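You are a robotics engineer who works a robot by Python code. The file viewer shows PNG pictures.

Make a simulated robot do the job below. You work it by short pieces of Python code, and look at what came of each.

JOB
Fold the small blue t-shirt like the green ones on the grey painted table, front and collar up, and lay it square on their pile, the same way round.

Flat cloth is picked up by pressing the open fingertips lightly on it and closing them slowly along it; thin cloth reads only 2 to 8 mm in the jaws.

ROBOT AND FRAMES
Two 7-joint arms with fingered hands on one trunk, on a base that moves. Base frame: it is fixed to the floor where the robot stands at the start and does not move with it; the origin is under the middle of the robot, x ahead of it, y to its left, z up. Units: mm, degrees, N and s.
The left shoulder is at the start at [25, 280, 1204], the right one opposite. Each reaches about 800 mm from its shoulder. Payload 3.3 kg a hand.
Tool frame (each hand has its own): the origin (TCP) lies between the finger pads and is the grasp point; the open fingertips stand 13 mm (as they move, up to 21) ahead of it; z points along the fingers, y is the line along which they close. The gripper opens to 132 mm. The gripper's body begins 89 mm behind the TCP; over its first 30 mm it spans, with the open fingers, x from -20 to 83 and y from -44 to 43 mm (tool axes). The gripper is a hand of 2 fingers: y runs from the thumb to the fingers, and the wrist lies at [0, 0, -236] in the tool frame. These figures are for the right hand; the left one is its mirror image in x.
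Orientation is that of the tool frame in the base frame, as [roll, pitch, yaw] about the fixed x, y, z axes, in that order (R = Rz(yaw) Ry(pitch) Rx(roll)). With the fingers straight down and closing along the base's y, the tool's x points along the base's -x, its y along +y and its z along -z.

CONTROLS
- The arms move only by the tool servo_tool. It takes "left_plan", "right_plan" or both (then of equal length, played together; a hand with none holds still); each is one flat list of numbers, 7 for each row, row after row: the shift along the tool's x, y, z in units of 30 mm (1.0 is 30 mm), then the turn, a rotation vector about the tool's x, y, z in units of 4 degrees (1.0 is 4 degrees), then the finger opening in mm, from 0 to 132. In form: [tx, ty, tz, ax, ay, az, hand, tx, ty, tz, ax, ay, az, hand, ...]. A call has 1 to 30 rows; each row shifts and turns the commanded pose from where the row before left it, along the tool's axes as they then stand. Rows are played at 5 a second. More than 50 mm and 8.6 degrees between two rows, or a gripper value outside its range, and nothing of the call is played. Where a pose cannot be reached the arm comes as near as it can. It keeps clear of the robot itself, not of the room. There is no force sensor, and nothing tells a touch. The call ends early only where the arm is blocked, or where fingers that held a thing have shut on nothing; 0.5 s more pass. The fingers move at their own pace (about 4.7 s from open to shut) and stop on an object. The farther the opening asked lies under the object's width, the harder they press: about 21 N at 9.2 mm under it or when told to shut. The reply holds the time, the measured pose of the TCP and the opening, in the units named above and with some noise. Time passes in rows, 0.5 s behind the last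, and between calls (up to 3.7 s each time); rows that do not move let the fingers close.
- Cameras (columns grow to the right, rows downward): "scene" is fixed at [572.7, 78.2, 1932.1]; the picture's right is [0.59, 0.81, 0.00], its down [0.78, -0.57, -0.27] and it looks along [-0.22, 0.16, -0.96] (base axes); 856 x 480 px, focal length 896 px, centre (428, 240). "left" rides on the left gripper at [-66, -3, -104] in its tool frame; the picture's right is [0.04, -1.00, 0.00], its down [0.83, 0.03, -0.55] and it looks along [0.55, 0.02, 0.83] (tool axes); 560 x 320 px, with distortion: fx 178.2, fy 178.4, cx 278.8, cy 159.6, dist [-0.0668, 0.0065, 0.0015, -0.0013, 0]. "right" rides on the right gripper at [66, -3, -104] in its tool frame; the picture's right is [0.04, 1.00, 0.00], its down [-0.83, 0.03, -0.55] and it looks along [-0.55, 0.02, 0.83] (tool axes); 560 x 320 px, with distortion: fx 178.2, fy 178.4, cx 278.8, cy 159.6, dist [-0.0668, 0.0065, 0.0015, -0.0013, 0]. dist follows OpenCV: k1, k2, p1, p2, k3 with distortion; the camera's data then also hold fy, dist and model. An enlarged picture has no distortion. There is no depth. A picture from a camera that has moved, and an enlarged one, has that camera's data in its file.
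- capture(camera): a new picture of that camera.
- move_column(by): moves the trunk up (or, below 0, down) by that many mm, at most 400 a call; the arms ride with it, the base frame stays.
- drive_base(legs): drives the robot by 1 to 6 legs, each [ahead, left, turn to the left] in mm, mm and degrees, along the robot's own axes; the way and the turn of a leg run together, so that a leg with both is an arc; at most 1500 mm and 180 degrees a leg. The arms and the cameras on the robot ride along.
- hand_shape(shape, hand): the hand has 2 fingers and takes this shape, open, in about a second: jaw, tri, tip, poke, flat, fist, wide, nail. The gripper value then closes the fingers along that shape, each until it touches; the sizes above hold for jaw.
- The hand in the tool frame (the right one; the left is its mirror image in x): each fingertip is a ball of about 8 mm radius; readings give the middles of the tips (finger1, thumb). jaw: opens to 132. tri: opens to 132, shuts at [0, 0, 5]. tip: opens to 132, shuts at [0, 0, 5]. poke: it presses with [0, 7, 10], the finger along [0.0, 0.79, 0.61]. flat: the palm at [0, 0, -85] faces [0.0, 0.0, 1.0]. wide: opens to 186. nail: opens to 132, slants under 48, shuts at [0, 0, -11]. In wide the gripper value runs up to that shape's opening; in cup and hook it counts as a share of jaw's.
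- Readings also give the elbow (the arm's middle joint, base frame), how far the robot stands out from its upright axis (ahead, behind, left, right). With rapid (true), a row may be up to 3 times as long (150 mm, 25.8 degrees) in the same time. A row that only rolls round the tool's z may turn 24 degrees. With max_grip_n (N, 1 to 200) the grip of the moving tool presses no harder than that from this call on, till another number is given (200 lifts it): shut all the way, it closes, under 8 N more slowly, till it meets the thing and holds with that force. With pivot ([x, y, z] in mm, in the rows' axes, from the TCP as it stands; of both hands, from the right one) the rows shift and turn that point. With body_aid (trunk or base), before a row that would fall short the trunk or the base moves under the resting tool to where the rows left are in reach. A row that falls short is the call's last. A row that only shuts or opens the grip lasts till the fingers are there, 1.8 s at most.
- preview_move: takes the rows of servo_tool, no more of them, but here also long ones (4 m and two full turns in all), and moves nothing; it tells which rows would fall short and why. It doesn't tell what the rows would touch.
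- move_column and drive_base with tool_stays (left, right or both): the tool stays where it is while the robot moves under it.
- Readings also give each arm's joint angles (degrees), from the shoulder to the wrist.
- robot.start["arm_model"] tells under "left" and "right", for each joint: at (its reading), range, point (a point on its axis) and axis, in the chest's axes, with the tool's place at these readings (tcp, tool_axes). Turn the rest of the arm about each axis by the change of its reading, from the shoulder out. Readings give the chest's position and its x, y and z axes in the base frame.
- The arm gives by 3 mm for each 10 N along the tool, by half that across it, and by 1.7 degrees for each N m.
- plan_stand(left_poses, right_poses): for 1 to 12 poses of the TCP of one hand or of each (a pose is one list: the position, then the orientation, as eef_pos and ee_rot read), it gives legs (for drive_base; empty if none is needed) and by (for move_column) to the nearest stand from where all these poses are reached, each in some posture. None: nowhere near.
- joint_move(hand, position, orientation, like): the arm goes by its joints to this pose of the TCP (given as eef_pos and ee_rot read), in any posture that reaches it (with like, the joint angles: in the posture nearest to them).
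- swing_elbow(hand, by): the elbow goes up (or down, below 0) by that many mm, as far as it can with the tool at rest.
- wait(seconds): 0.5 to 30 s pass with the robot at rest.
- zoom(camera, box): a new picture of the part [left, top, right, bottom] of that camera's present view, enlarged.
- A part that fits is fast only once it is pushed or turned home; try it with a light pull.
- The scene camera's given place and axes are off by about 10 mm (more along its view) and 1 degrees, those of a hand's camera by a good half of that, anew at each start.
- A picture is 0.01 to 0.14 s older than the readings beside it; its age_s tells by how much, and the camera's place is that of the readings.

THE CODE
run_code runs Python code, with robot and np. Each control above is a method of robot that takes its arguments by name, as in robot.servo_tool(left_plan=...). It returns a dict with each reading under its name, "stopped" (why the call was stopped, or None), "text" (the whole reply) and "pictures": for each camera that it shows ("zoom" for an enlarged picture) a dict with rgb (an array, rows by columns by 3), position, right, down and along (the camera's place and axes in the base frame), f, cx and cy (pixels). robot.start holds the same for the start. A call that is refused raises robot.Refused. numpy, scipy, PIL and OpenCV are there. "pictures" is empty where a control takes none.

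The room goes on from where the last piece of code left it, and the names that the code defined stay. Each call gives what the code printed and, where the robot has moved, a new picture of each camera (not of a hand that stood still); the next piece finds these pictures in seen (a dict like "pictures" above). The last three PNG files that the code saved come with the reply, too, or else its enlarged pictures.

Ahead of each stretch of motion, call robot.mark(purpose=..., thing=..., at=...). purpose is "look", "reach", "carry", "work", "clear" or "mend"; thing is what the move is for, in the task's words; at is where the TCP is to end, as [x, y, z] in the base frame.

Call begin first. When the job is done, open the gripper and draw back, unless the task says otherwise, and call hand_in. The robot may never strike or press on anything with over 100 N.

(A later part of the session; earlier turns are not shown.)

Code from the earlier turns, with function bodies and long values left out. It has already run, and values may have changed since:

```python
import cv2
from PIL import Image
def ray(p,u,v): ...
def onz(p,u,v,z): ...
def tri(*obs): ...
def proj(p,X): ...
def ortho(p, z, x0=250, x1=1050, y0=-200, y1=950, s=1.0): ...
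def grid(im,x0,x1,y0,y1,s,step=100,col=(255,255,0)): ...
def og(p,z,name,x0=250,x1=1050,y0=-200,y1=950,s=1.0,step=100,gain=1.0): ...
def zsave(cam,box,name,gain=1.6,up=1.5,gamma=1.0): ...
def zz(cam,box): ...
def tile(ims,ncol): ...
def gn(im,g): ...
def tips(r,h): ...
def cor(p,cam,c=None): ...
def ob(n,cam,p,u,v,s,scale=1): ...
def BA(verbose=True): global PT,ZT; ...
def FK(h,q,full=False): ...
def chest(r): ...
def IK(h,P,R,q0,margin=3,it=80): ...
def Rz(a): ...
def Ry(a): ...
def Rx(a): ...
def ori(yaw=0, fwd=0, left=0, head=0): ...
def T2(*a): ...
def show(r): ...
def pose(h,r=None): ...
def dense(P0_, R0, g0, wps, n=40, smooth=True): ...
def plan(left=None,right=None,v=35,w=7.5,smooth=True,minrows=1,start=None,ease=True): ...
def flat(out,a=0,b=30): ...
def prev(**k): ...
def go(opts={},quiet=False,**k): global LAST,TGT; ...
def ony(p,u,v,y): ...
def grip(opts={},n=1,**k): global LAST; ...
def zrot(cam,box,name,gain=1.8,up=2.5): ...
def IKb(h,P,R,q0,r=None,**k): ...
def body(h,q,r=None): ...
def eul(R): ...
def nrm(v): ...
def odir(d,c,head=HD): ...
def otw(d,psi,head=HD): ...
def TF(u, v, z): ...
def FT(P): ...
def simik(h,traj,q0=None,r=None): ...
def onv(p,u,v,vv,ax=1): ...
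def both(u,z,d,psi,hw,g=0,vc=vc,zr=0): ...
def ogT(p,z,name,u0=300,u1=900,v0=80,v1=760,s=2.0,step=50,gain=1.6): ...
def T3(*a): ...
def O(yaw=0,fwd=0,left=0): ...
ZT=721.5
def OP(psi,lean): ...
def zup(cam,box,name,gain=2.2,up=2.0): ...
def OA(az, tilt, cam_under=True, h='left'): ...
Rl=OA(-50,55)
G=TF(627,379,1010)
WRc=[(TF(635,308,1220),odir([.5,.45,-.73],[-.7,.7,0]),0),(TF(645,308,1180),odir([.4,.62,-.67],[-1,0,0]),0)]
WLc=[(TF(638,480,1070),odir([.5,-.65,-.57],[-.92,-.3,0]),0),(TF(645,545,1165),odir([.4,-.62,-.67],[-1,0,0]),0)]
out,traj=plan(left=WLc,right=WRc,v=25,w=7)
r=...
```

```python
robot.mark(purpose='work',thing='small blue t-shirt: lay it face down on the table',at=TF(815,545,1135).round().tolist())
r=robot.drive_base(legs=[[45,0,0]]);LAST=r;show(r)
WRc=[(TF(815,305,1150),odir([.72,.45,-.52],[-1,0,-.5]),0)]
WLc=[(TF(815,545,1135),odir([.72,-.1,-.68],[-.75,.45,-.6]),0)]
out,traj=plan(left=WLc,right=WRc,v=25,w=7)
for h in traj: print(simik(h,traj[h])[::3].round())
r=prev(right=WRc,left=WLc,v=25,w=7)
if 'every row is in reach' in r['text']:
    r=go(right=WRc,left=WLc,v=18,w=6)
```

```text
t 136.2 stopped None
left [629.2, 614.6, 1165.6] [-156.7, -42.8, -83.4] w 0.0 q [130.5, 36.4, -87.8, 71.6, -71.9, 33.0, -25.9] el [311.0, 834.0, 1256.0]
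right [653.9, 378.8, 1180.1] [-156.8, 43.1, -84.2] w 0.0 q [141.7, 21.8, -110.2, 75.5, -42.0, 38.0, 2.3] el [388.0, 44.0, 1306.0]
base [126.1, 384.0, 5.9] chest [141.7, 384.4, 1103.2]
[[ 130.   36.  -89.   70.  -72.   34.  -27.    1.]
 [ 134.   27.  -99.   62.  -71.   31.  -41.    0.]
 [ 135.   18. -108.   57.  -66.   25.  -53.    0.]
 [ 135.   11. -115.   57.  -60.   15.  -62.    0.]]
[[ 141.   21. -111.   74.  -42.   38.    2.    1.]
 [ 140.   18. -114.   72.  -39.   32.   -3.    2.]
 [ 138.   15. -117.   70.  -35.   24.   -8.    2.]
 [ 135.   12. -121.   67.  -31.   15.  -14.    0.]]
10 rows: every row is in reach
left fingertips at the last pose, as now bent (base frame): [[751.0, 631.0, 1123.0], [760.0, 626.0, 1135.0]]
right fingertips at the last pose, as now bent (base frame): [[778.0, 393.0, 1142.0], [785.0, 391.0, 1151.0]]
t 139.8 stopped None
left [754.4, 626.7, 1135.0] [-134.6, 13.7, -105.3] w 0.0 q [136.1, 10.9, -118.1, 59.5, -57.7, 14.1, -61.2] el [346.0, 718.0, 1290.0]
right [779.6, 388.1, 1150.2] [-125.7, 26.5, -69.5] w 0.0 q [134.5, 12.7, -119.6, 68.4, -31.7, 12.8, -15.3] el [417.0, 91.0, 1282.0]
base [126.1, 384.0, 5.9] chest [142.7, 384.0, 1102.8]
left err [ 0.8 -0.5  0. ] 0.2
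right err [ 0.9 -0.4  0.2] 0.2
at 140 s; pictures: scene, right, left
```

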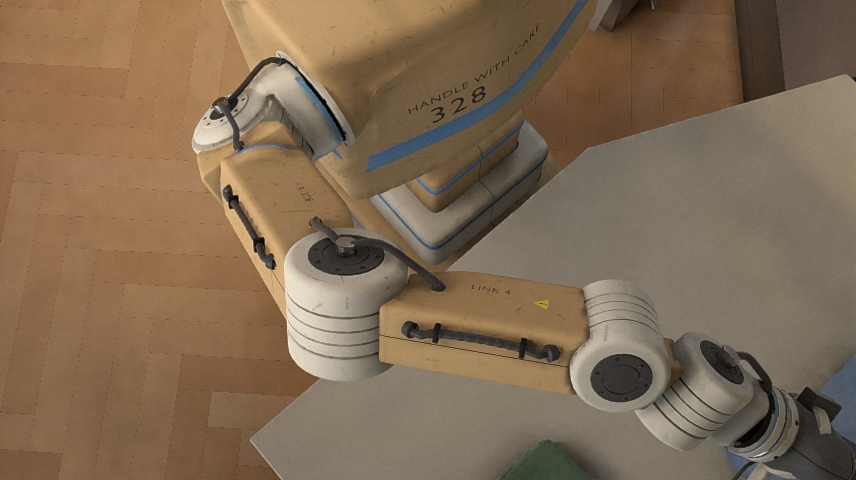

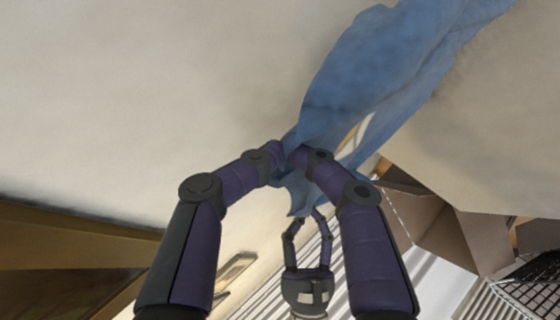

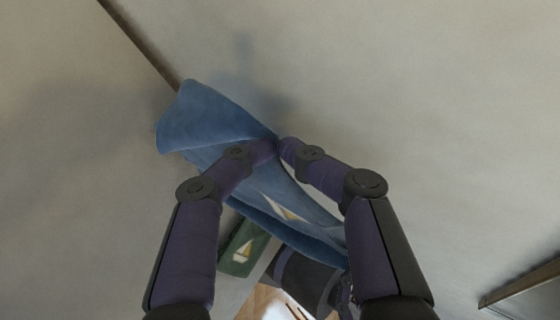

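```python
zb=zrot('left',[110,50,380,290],'a.png',2.2,2.6)
za=zrot('right',[260,0,560,220],'b.png',1.7,2.6)
zs=zrot('scene',[713,340,856,480],'c.png',2.0,1.2)
```

```text
at 143 s; pictures: a.png, b.png, c.png
```

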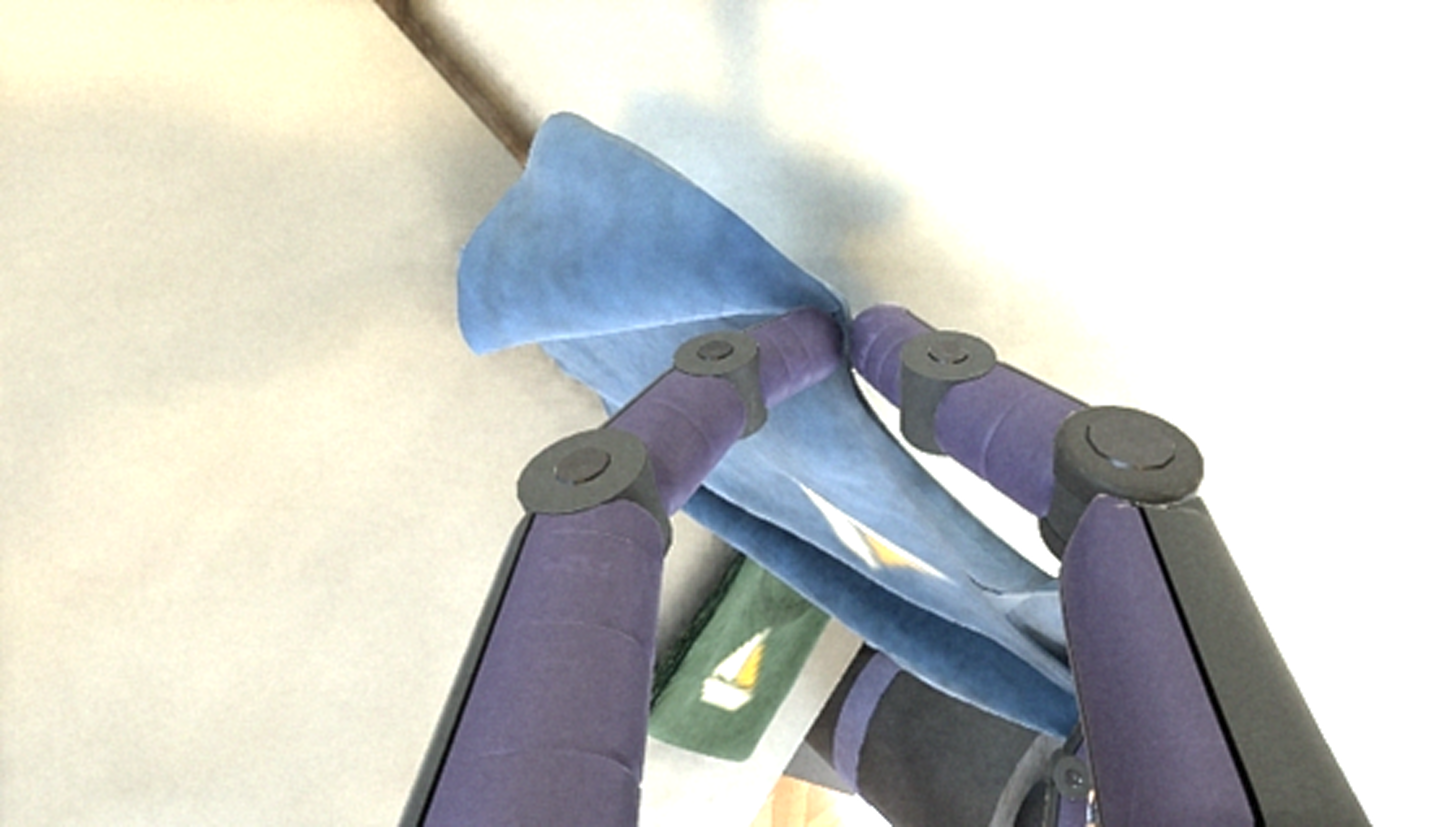

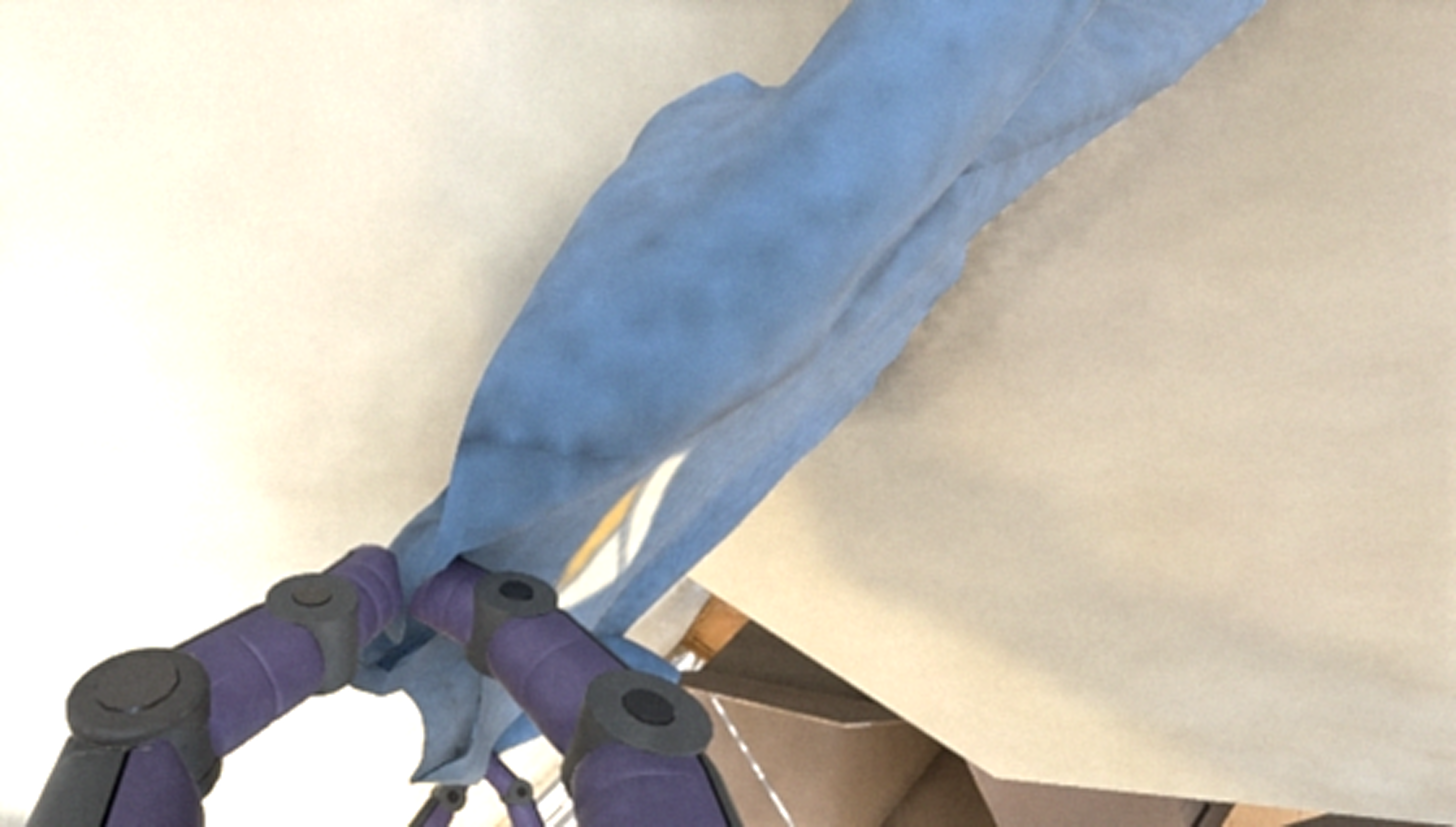

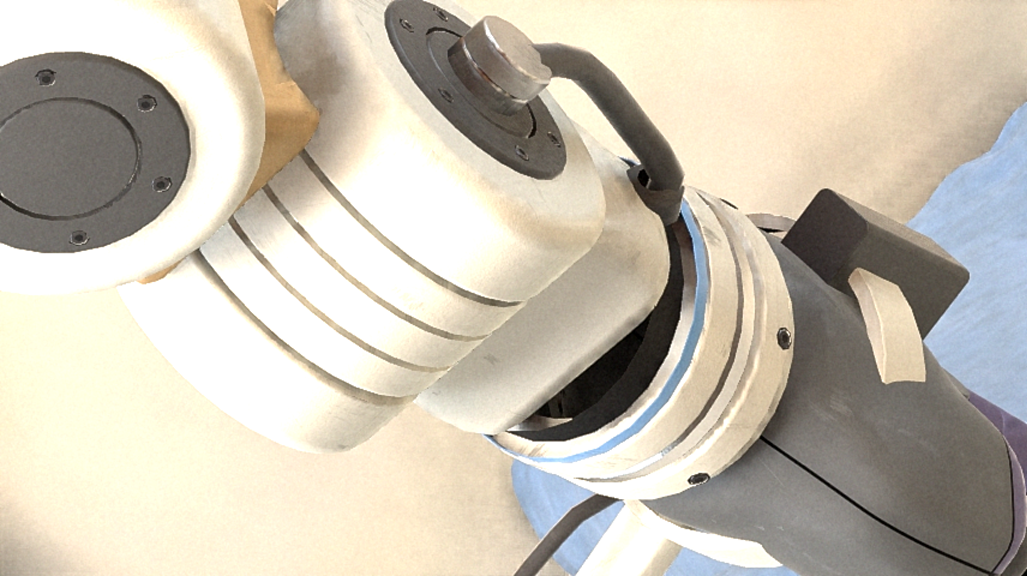

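```python
WRc=[(TF(765,305,1128),odir([.66,.47,-.58],[-1,0,-.5]),0),(TF(660,305,1025),odir([.55,.5,-.67],[-1,0,-.5]),0),(TF(535,305,905),odir([.42,.5,-.76],[-1,0,-.4]),0)]
WLc=[(TF(770,545,1115),odir([.68,-.05,-.73],[-.75,.45,-.6]),0),(TF(668,545,1015),odir([.58,.05,-.8],[-.75,.5,-.5]),0),(TF(546,545,898),odir([.42,.1,-.9],[-.75,.55,-.3]),0)]
r=prev(right=WRc,left=WLc,v=25,w=7)
if 'every row is in reach' in r['text']:
    robot.mark(purpose='work',thing='small blue t-shirt: lay it face down on the table',at=TF(408,545,742).round().tolist())
    r=go(right=WRc,left=WLc,v=25,w=6)
```

```text
17 rows: every row is in reach
left fingertips at the last pose, as now bent (base frame): [[478.0, 606.0, 889.0], [491.0, 598.0, 895.0]]
right fingertips at the last pose, as now bent (base frame): [[496.0, 364.0, 896.0], [505.0, 363.0, 902.0]]
t 147.3 stopped None
left [484.7, 600.1, 897.6] [-161.9, 18.5, -113.9] w 0.0 q [132.8, 12.6, -114.1, 132.1, -70.7, -0.5, -8.2] el [354.0, 727.0, 1277.0]
right [500.2, 360.7, 904.3] [-149.0, 27.7, -72.1] w 0.0 q [129.2, 24.6, -121.7, 137.5, -34.3, -23.0, 10.6] el [427.0, 32.0, 1251.0]
base [126.1, 384.0, 5.9] chest [141.5, 383.6, 1102.4]
left err [-1.3  1.  -0.4] 0.4
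right err [ 0.   1.4 -0.7] 0.3
at 147 s; pictures: scene, right, left
```

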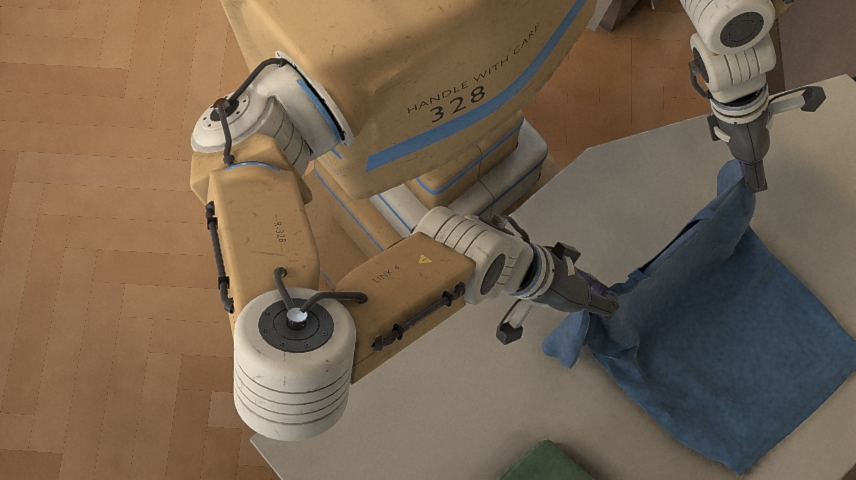

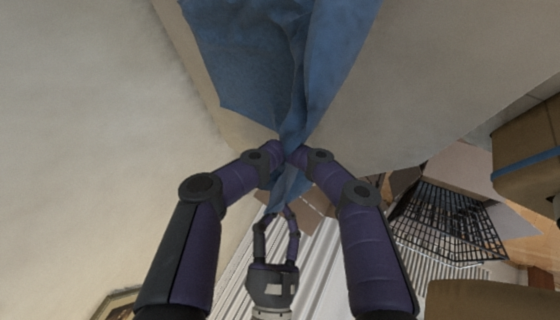

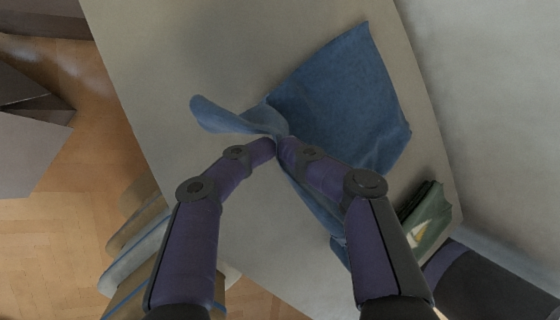

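```python
zs=zz('scene',[480,130,856,480]);ogT(cor(zs,'scene'),ZT+5,'a.png',u0=400,u1=860,v0=150,v1=700,s=2.4,gain=2)
zb=zrot('left',[170,10,430,280],'b.png',2.2,2.6)
za=zrot('right',[170,0,400,160],'c.png',2.2,2.6)
```

```text
at 148 s; pictures: a.png, b.png, c.png
```

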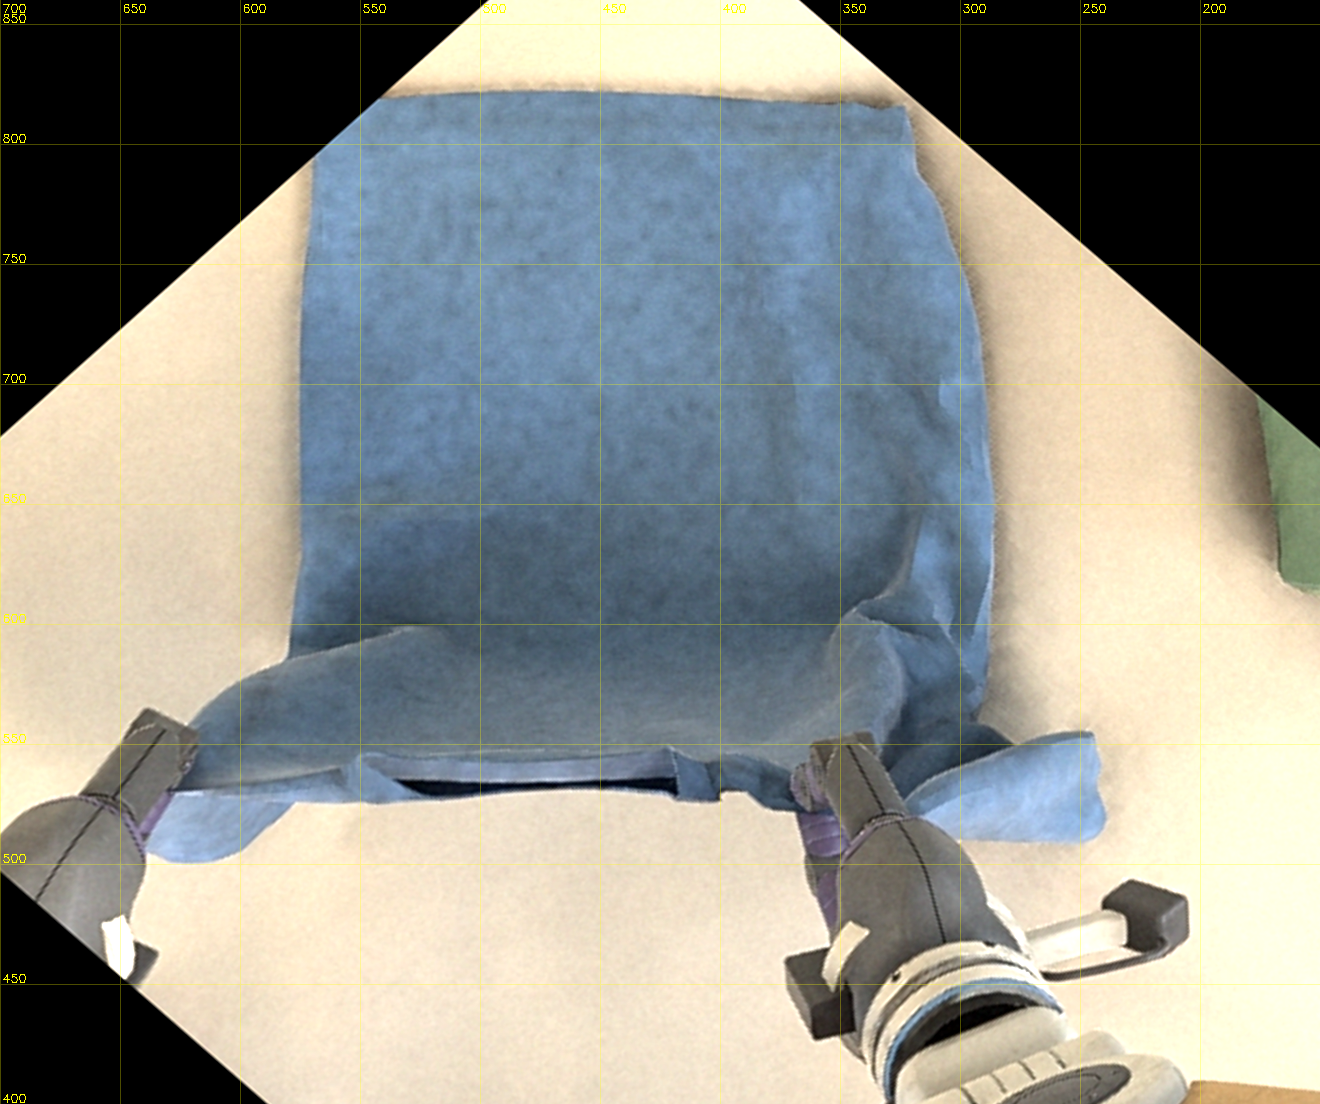

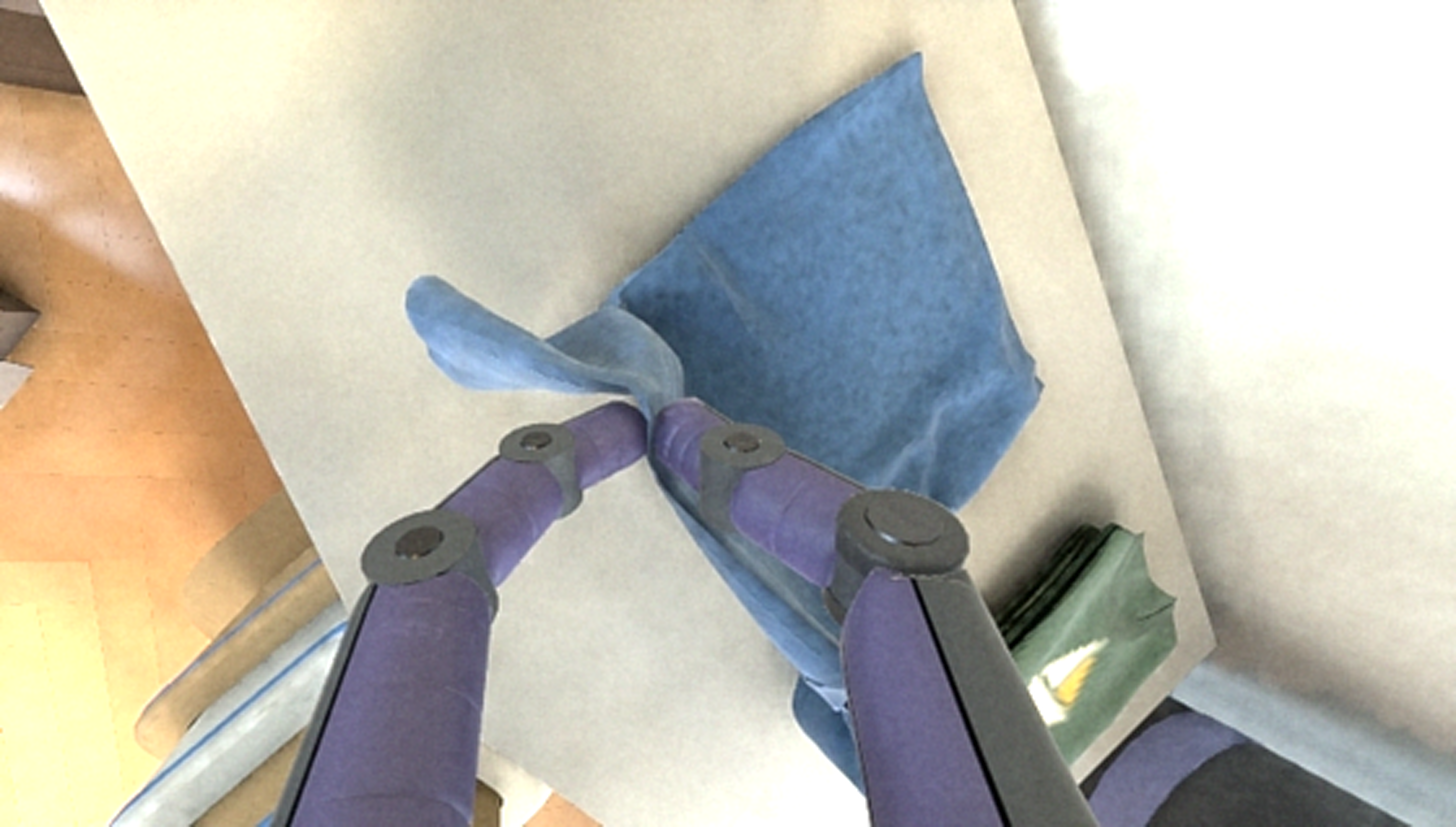

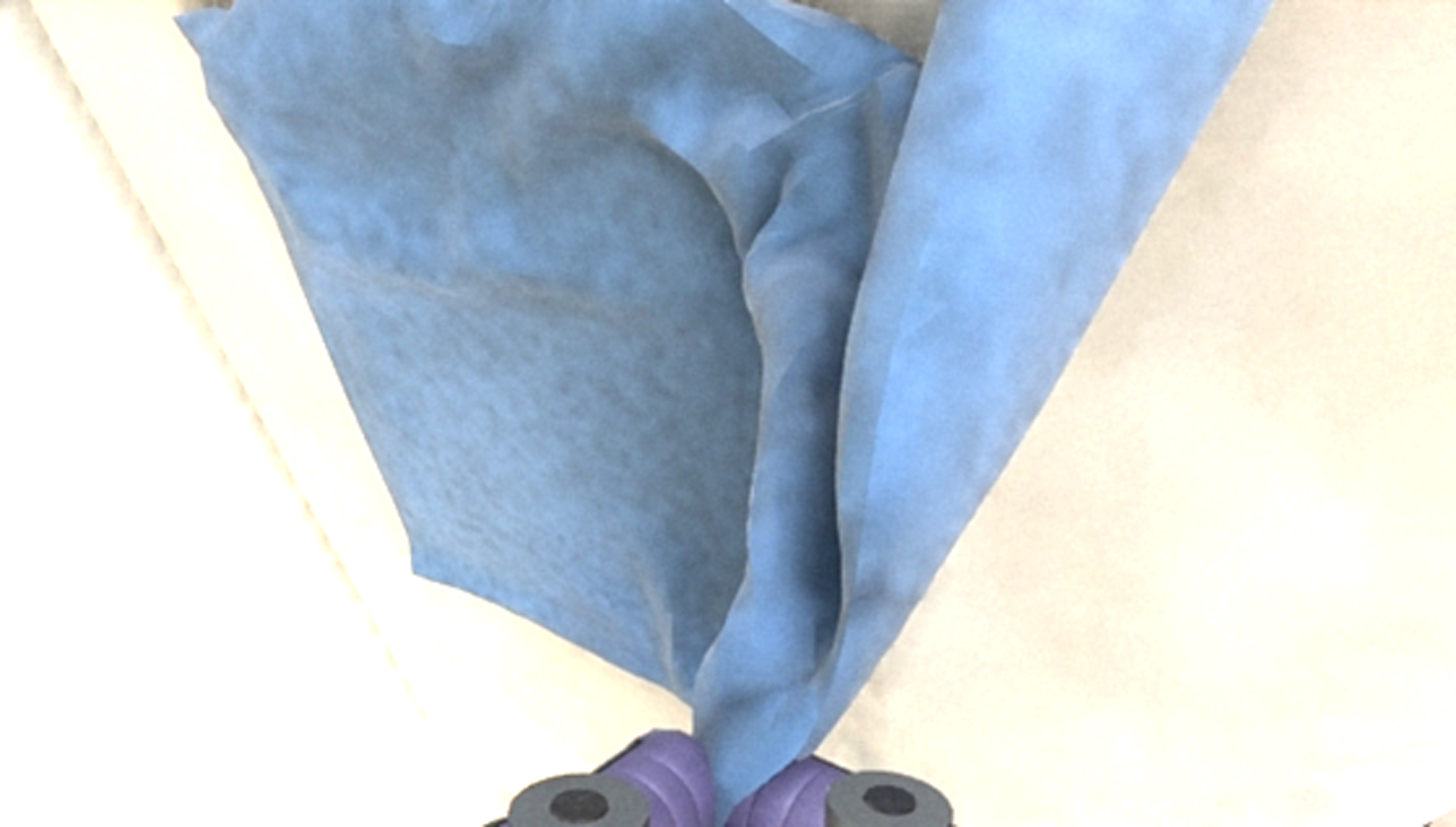

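```python
WRc=[(TF(625,303,1040),odir([.5,.35,-.79],[-1,0,-.4]),0),(TF(700,302,1172),odir([.62,.25,-.74],[-1,0,-.4]),0)]
WLc=[(TF(630,547,1028),odir([.52,.03,-.85],[-.8,.45,-.4]),0),(TF(700,547,1158),odir([.65,-.05,-.76],[-.8,.4,-.5]),0)]
r=prev(right=WRc,left=WLc,v=25,w=7)
if 'every row is in reach' in r['text']:
    robot.mark(purpose='mend',thing='small blue t-shirt: free the tucked hem corner',at=WLc[-1][0].round().tolist())
    r=go(right=WRc,left=WLc,v=28,w=6)
```

```text
14 rows: every row is in reach
left fingertips at the last pose, as now bent (base frame): [[635.0, 621.0, 1147.0], [646.0, 616.0, 1158.0]]
right fingertips at the last pose, as now bent (base frame): [[661.0, 375.0, 1163.0], [670.0, 375.0, 1171.0]]
t 151.3 stopped None
left [639.6, 618.1, 1158.4] [-141.1, 12.6, -103.9] w 0.0 q [149.9, 17.3, -113.2, 83.4, -70.5, 18.4, -46.9] el [287.0, 743.0, 1335.0]
right [664.6, 375.1, 1173.1] [-139.7, 14.2, -78.2] w 0.0 q [153.4, 5.8, -121.1, 77.5, -49.7, 28.9, -6.0] el [345.0, 118.0, 1349.0]
base [126.1, 384.0, 5.9] chest [141.5, 384.2, 1103.3]
left err [0.6 0.9 0.4] 0.5
right err [0.  1.6 1.1] 0.2
at 151 s; pictures: scene, right, left
```

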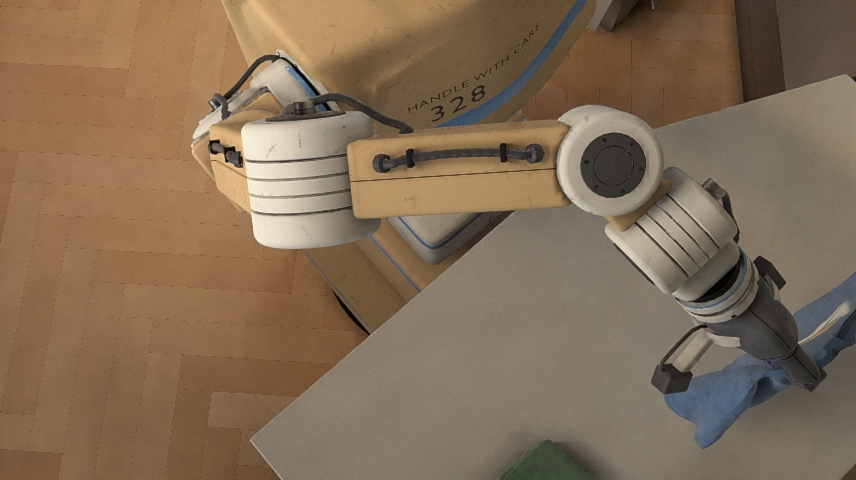

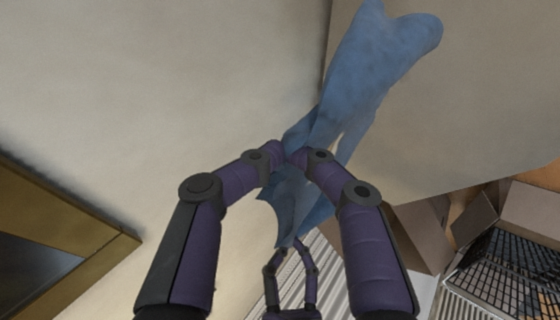

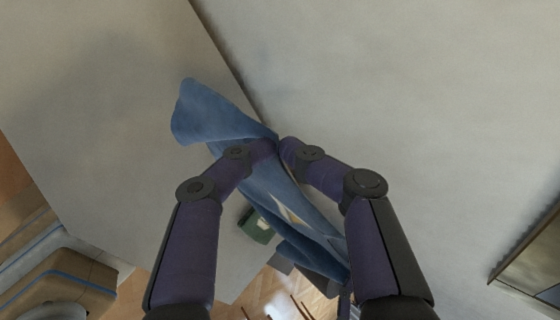

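```python
zb=zrot('left',[110,20,380,280],'a.png',2.2,2.6)
za=zrot('right',[200,0,520,200],'b.png',1.8,2.6)
zs=zrot('scene',[600,250,856,480],'c.png',2.0,1.7)
```

```text
at 156 s; pictures: a.png, b.png, c.png
```

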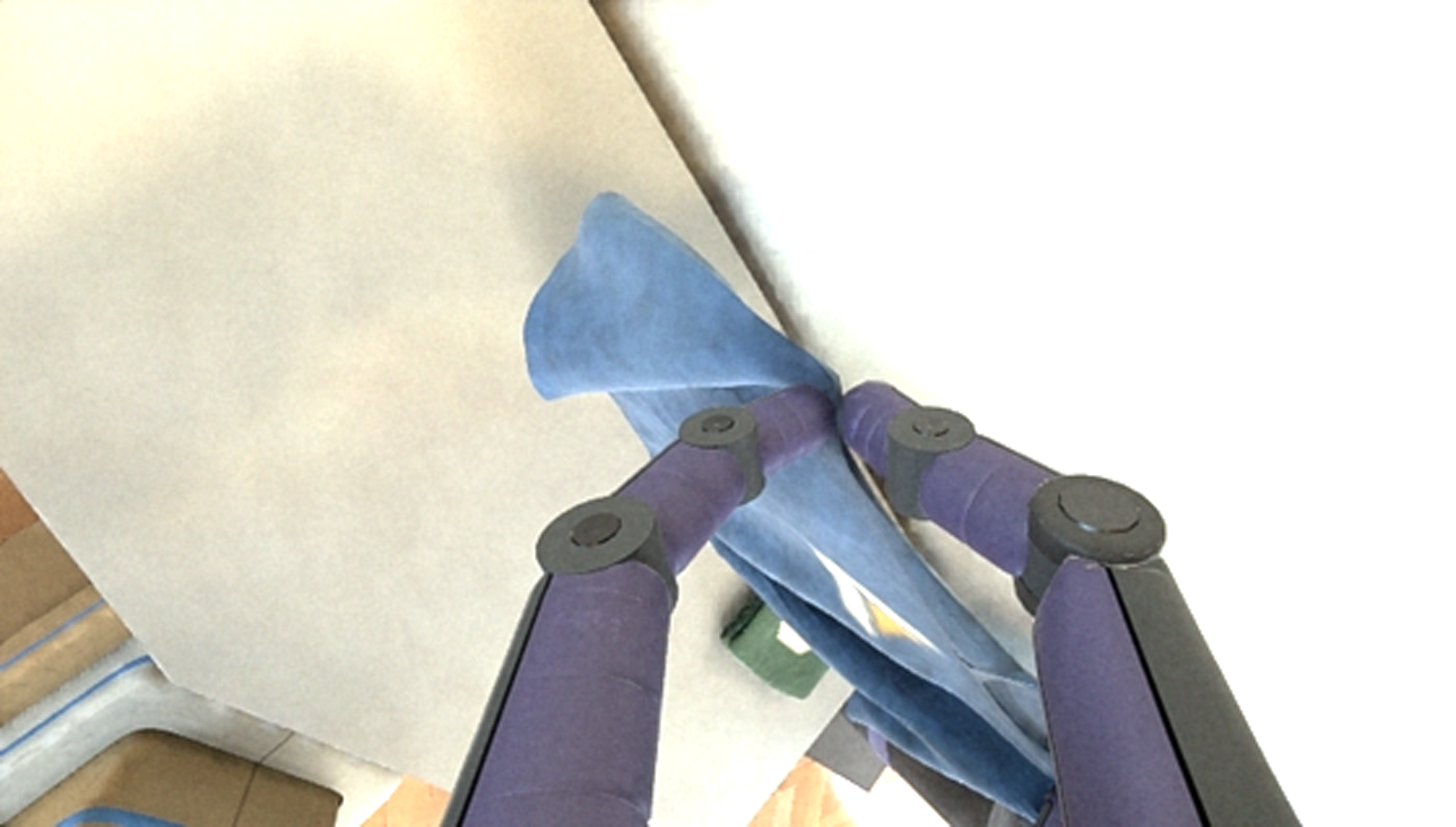

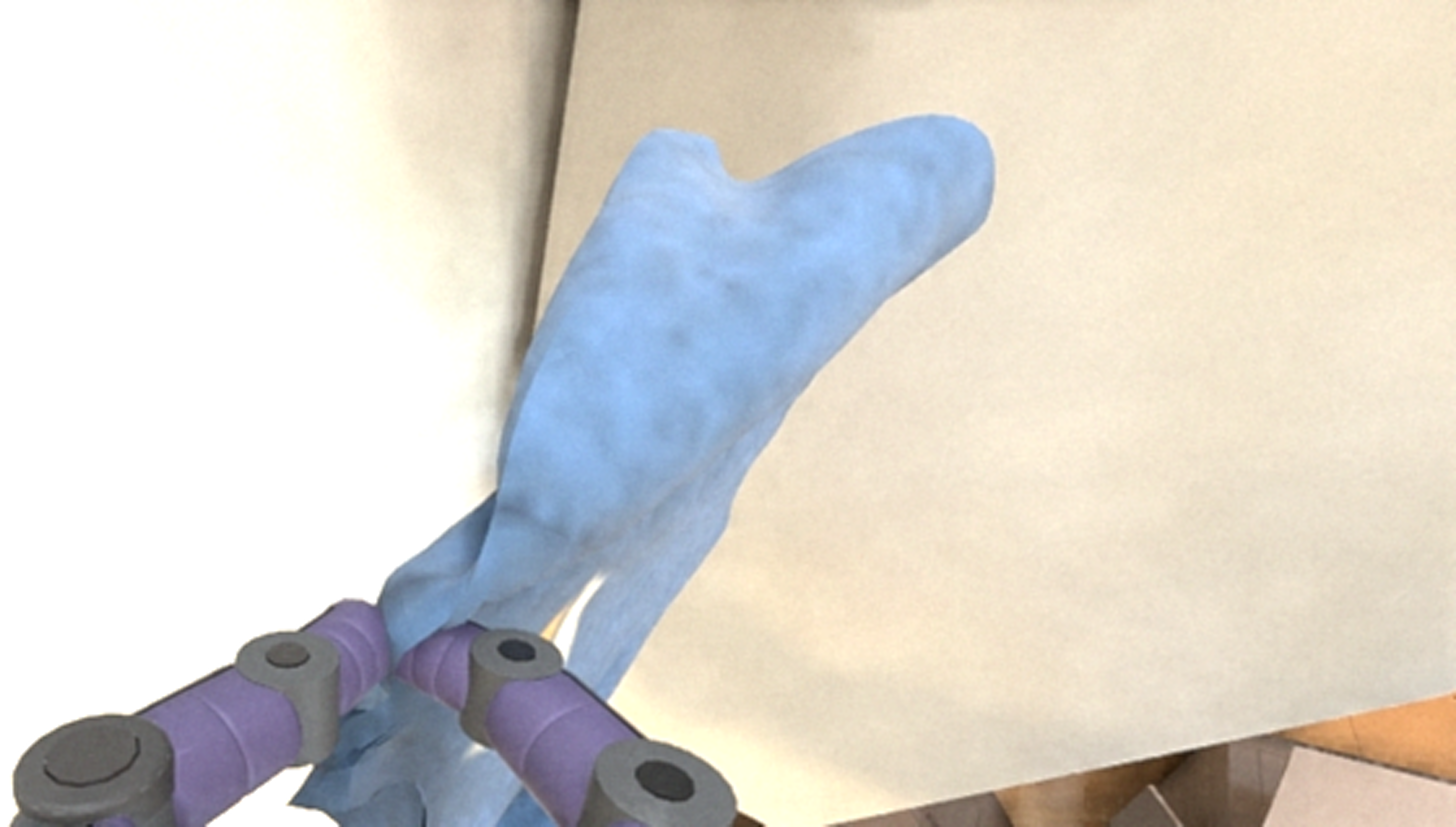

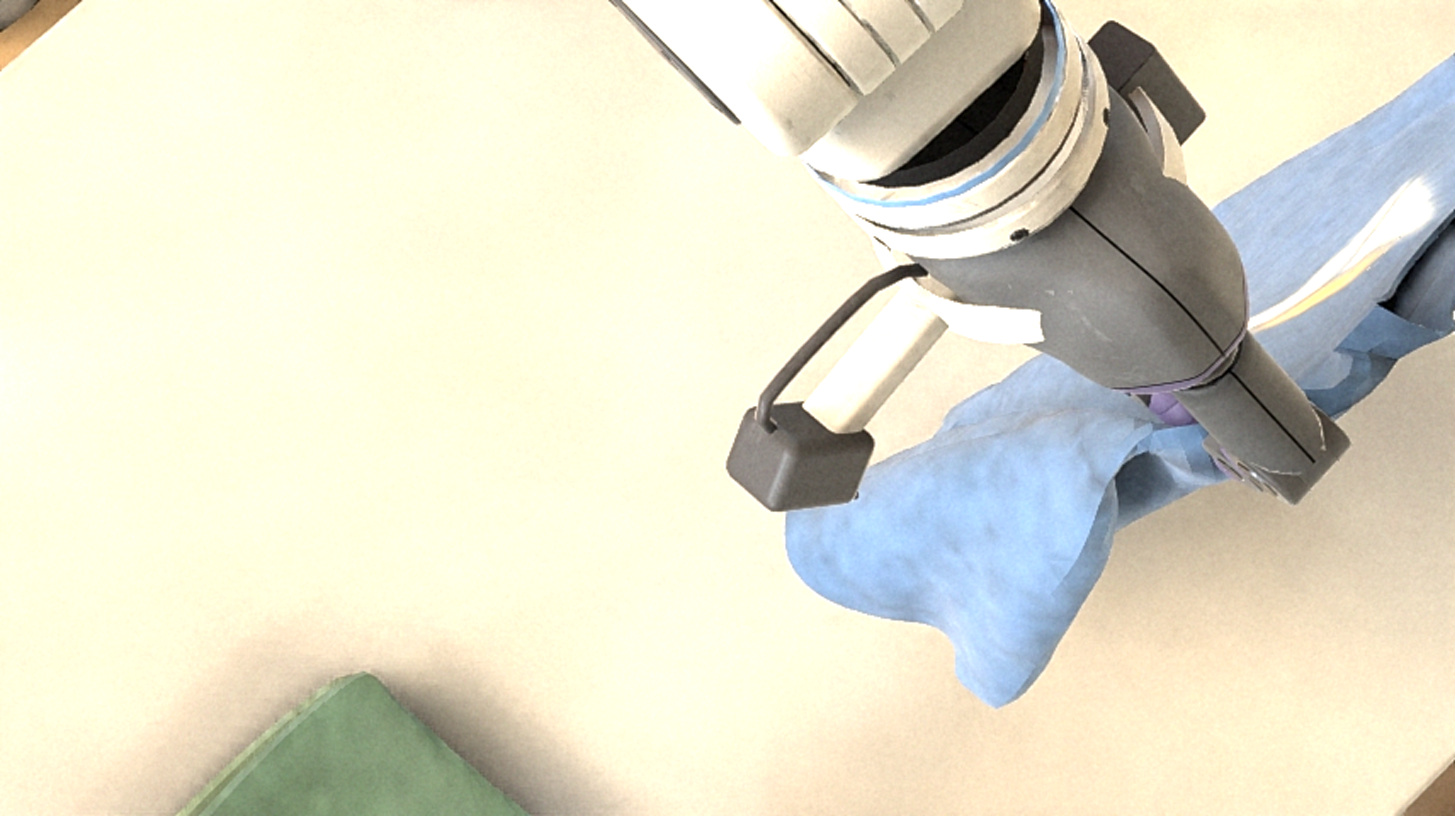

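```python
WRc=[(TF(700,301,1172),odir([.6,.05,-.8],[-.45,.85,-.3]),0)]
r=prev(right=WRc,v=25,w=7)
if 'every row is in reach' in r['text']:
    robot.mark(purpose='mend',thing='small blue t-shirt: free the tucked hem corner',at=WRc[-1][0].round().tolist())
    r=go(right=WRc,v=28,w=8)
    pl=robot.capture(camera='left')['pictures']['left']
    Image.fromarray(cv2.resize(gn(pl['rgb'],2.2),None,fx=2.4,fy=2.4)).save('a.png')
```

```text
9 rows: every row is in reach
right fingertips at the last pose, as now bent (base frame): [[664.0, 378.0, 1164.0], [669.0, 369.0, 1169.0]]
t 158.8 stopped None
left [639.5, 618.4, 1158.2] [-141.1, 12.6, -103.8] w 0.0 q [149.9, 17.4, -113.2, 83.5, -70.5, 18.3, -46.8] el [287.0, 743.0, 1335.0]
right [664.4, 370.8, 1171.9] [-160.0, 31.6, -134.8] w 0.0 q [149.6, -8.4, -118.7, 55.6, -71.6, 34.5, 32.7] el [348.0, 191.0, 1332.0]
base [126.1, 384.0, 5.9] chest [141.5, 384.5, 1103.3]
right err [-0.3 -1.7 -0.1] 0.3
at 159 s; pictures: scene, right, a.png
```

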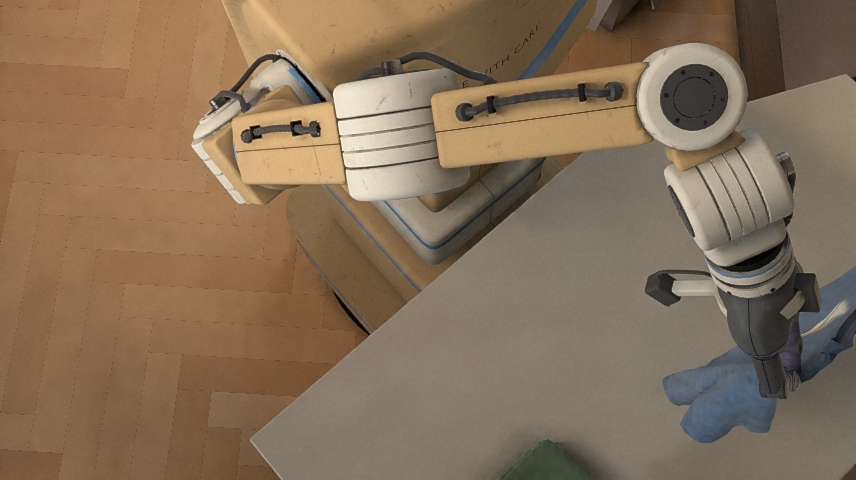

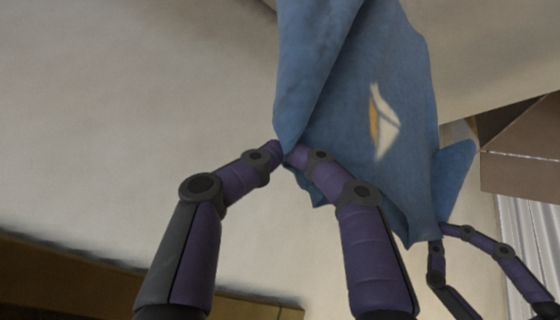

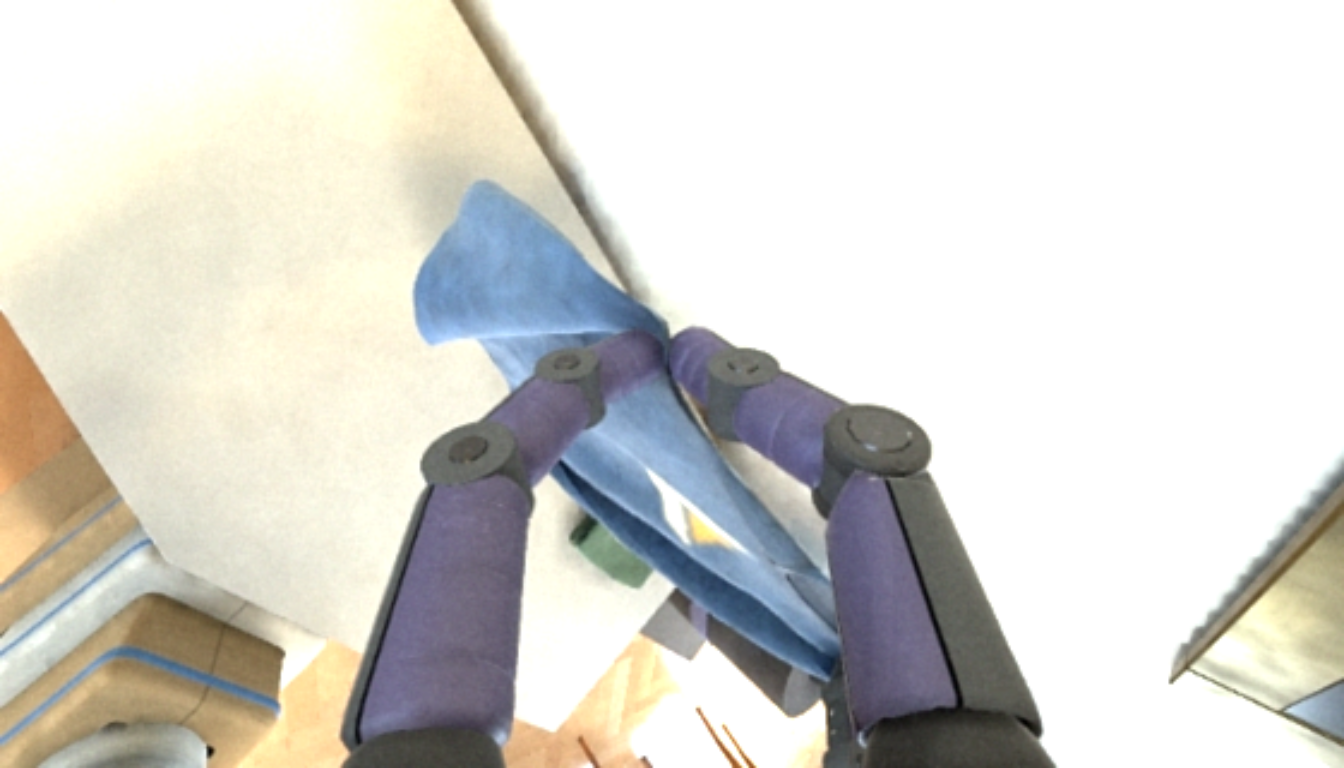

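```python
zs=zrot('scene',[640,310,820,470],'c.png',2.0,1.7)
za=zrot('right',[250,0,500,260],'b.png',2.2,2.6)
```

```text
at 161 s; pictures: c.png, b.png
```

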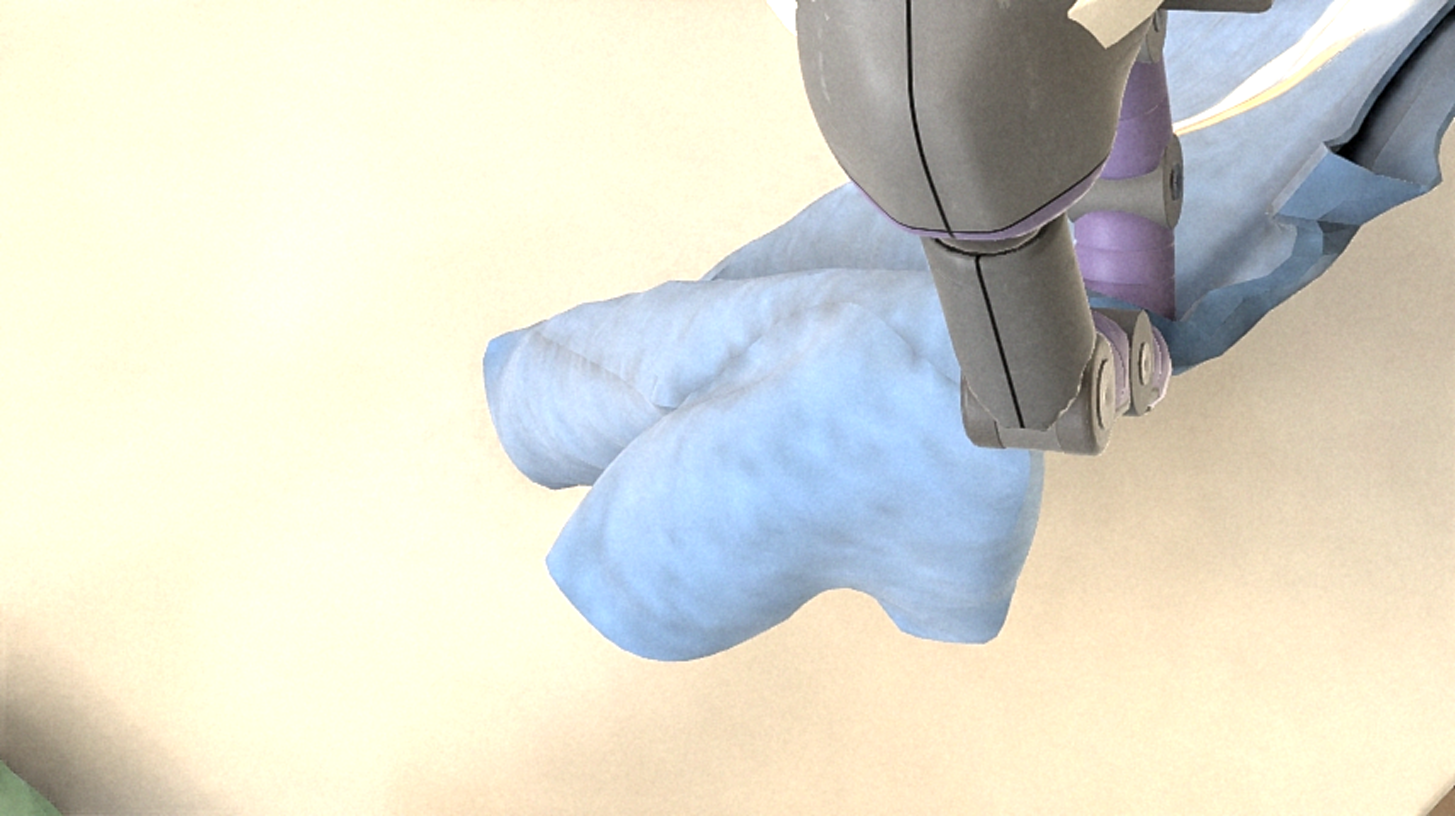

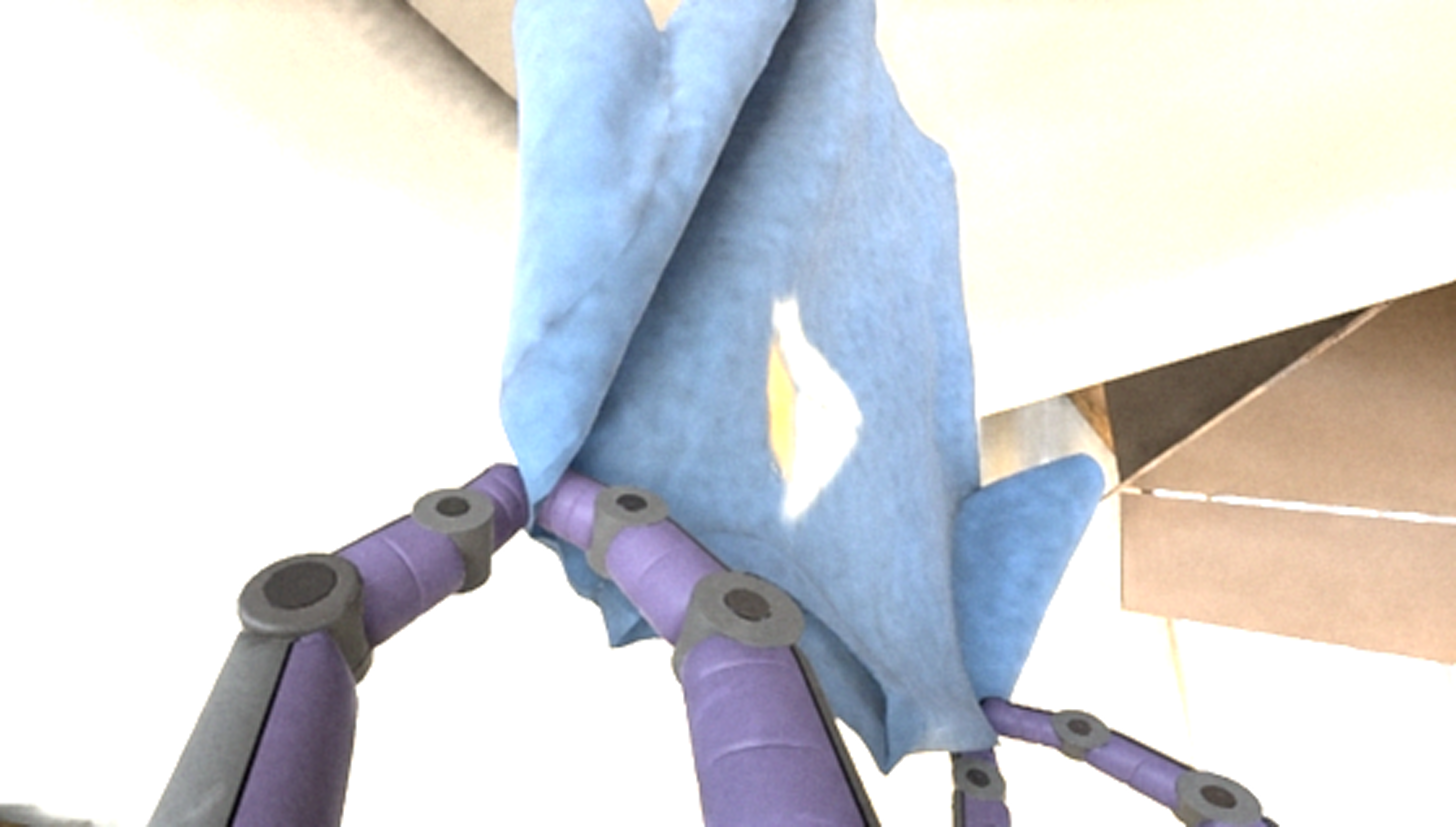

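```python
WRc=[(TF(700,301,1172),odir([.62,.2,-.76],[-1,0,-.4]),0),(TF(700,300,1172),odir([.62,.2,-.76],[-.35,-.9,-.4]),0)]
r=prev(right=WRc,v=25,w=7)
if 'every row is in reach' in r['text']:
    robot.mark(purpose='mend',thing='small blue t-shirt: free the tucked hem corner',at=WRc[-1][0].round().tolist())
    r=go(right=WRc,v=28,w=8.3)
```

```text
18 rows: every row is in reach
right fingertips at the last pose, as now bent (base frame): [[667.0, 367.0, 1163.0], [668.0, 376.0, 1169.0]]
t 164.7 stopped None
left [639.5, 618.1, 1158.2] [-141.1, 12.6, -103.8] w 0.0 q [150.0, 17.3, -113.2, 83.3, -70.6, 18.5, -46.9] el [287.0, 743.0, 1335.0]
right [664.9, 371.7, 1171.3] [-149.1, -27.8, -28.0] w 0.0 q [153.3, 3.1, -121.2, 74.3, -53.4, 30.8, -72.1] el [344.0, 132.0, 1348.0]
base [126.1, 384.0, 5.9] chest [141.6, 384.3, 1102.6]
right err [ 0.1  0.2 -0.7] 0.2
at 165 s; pictures: scene, right
```

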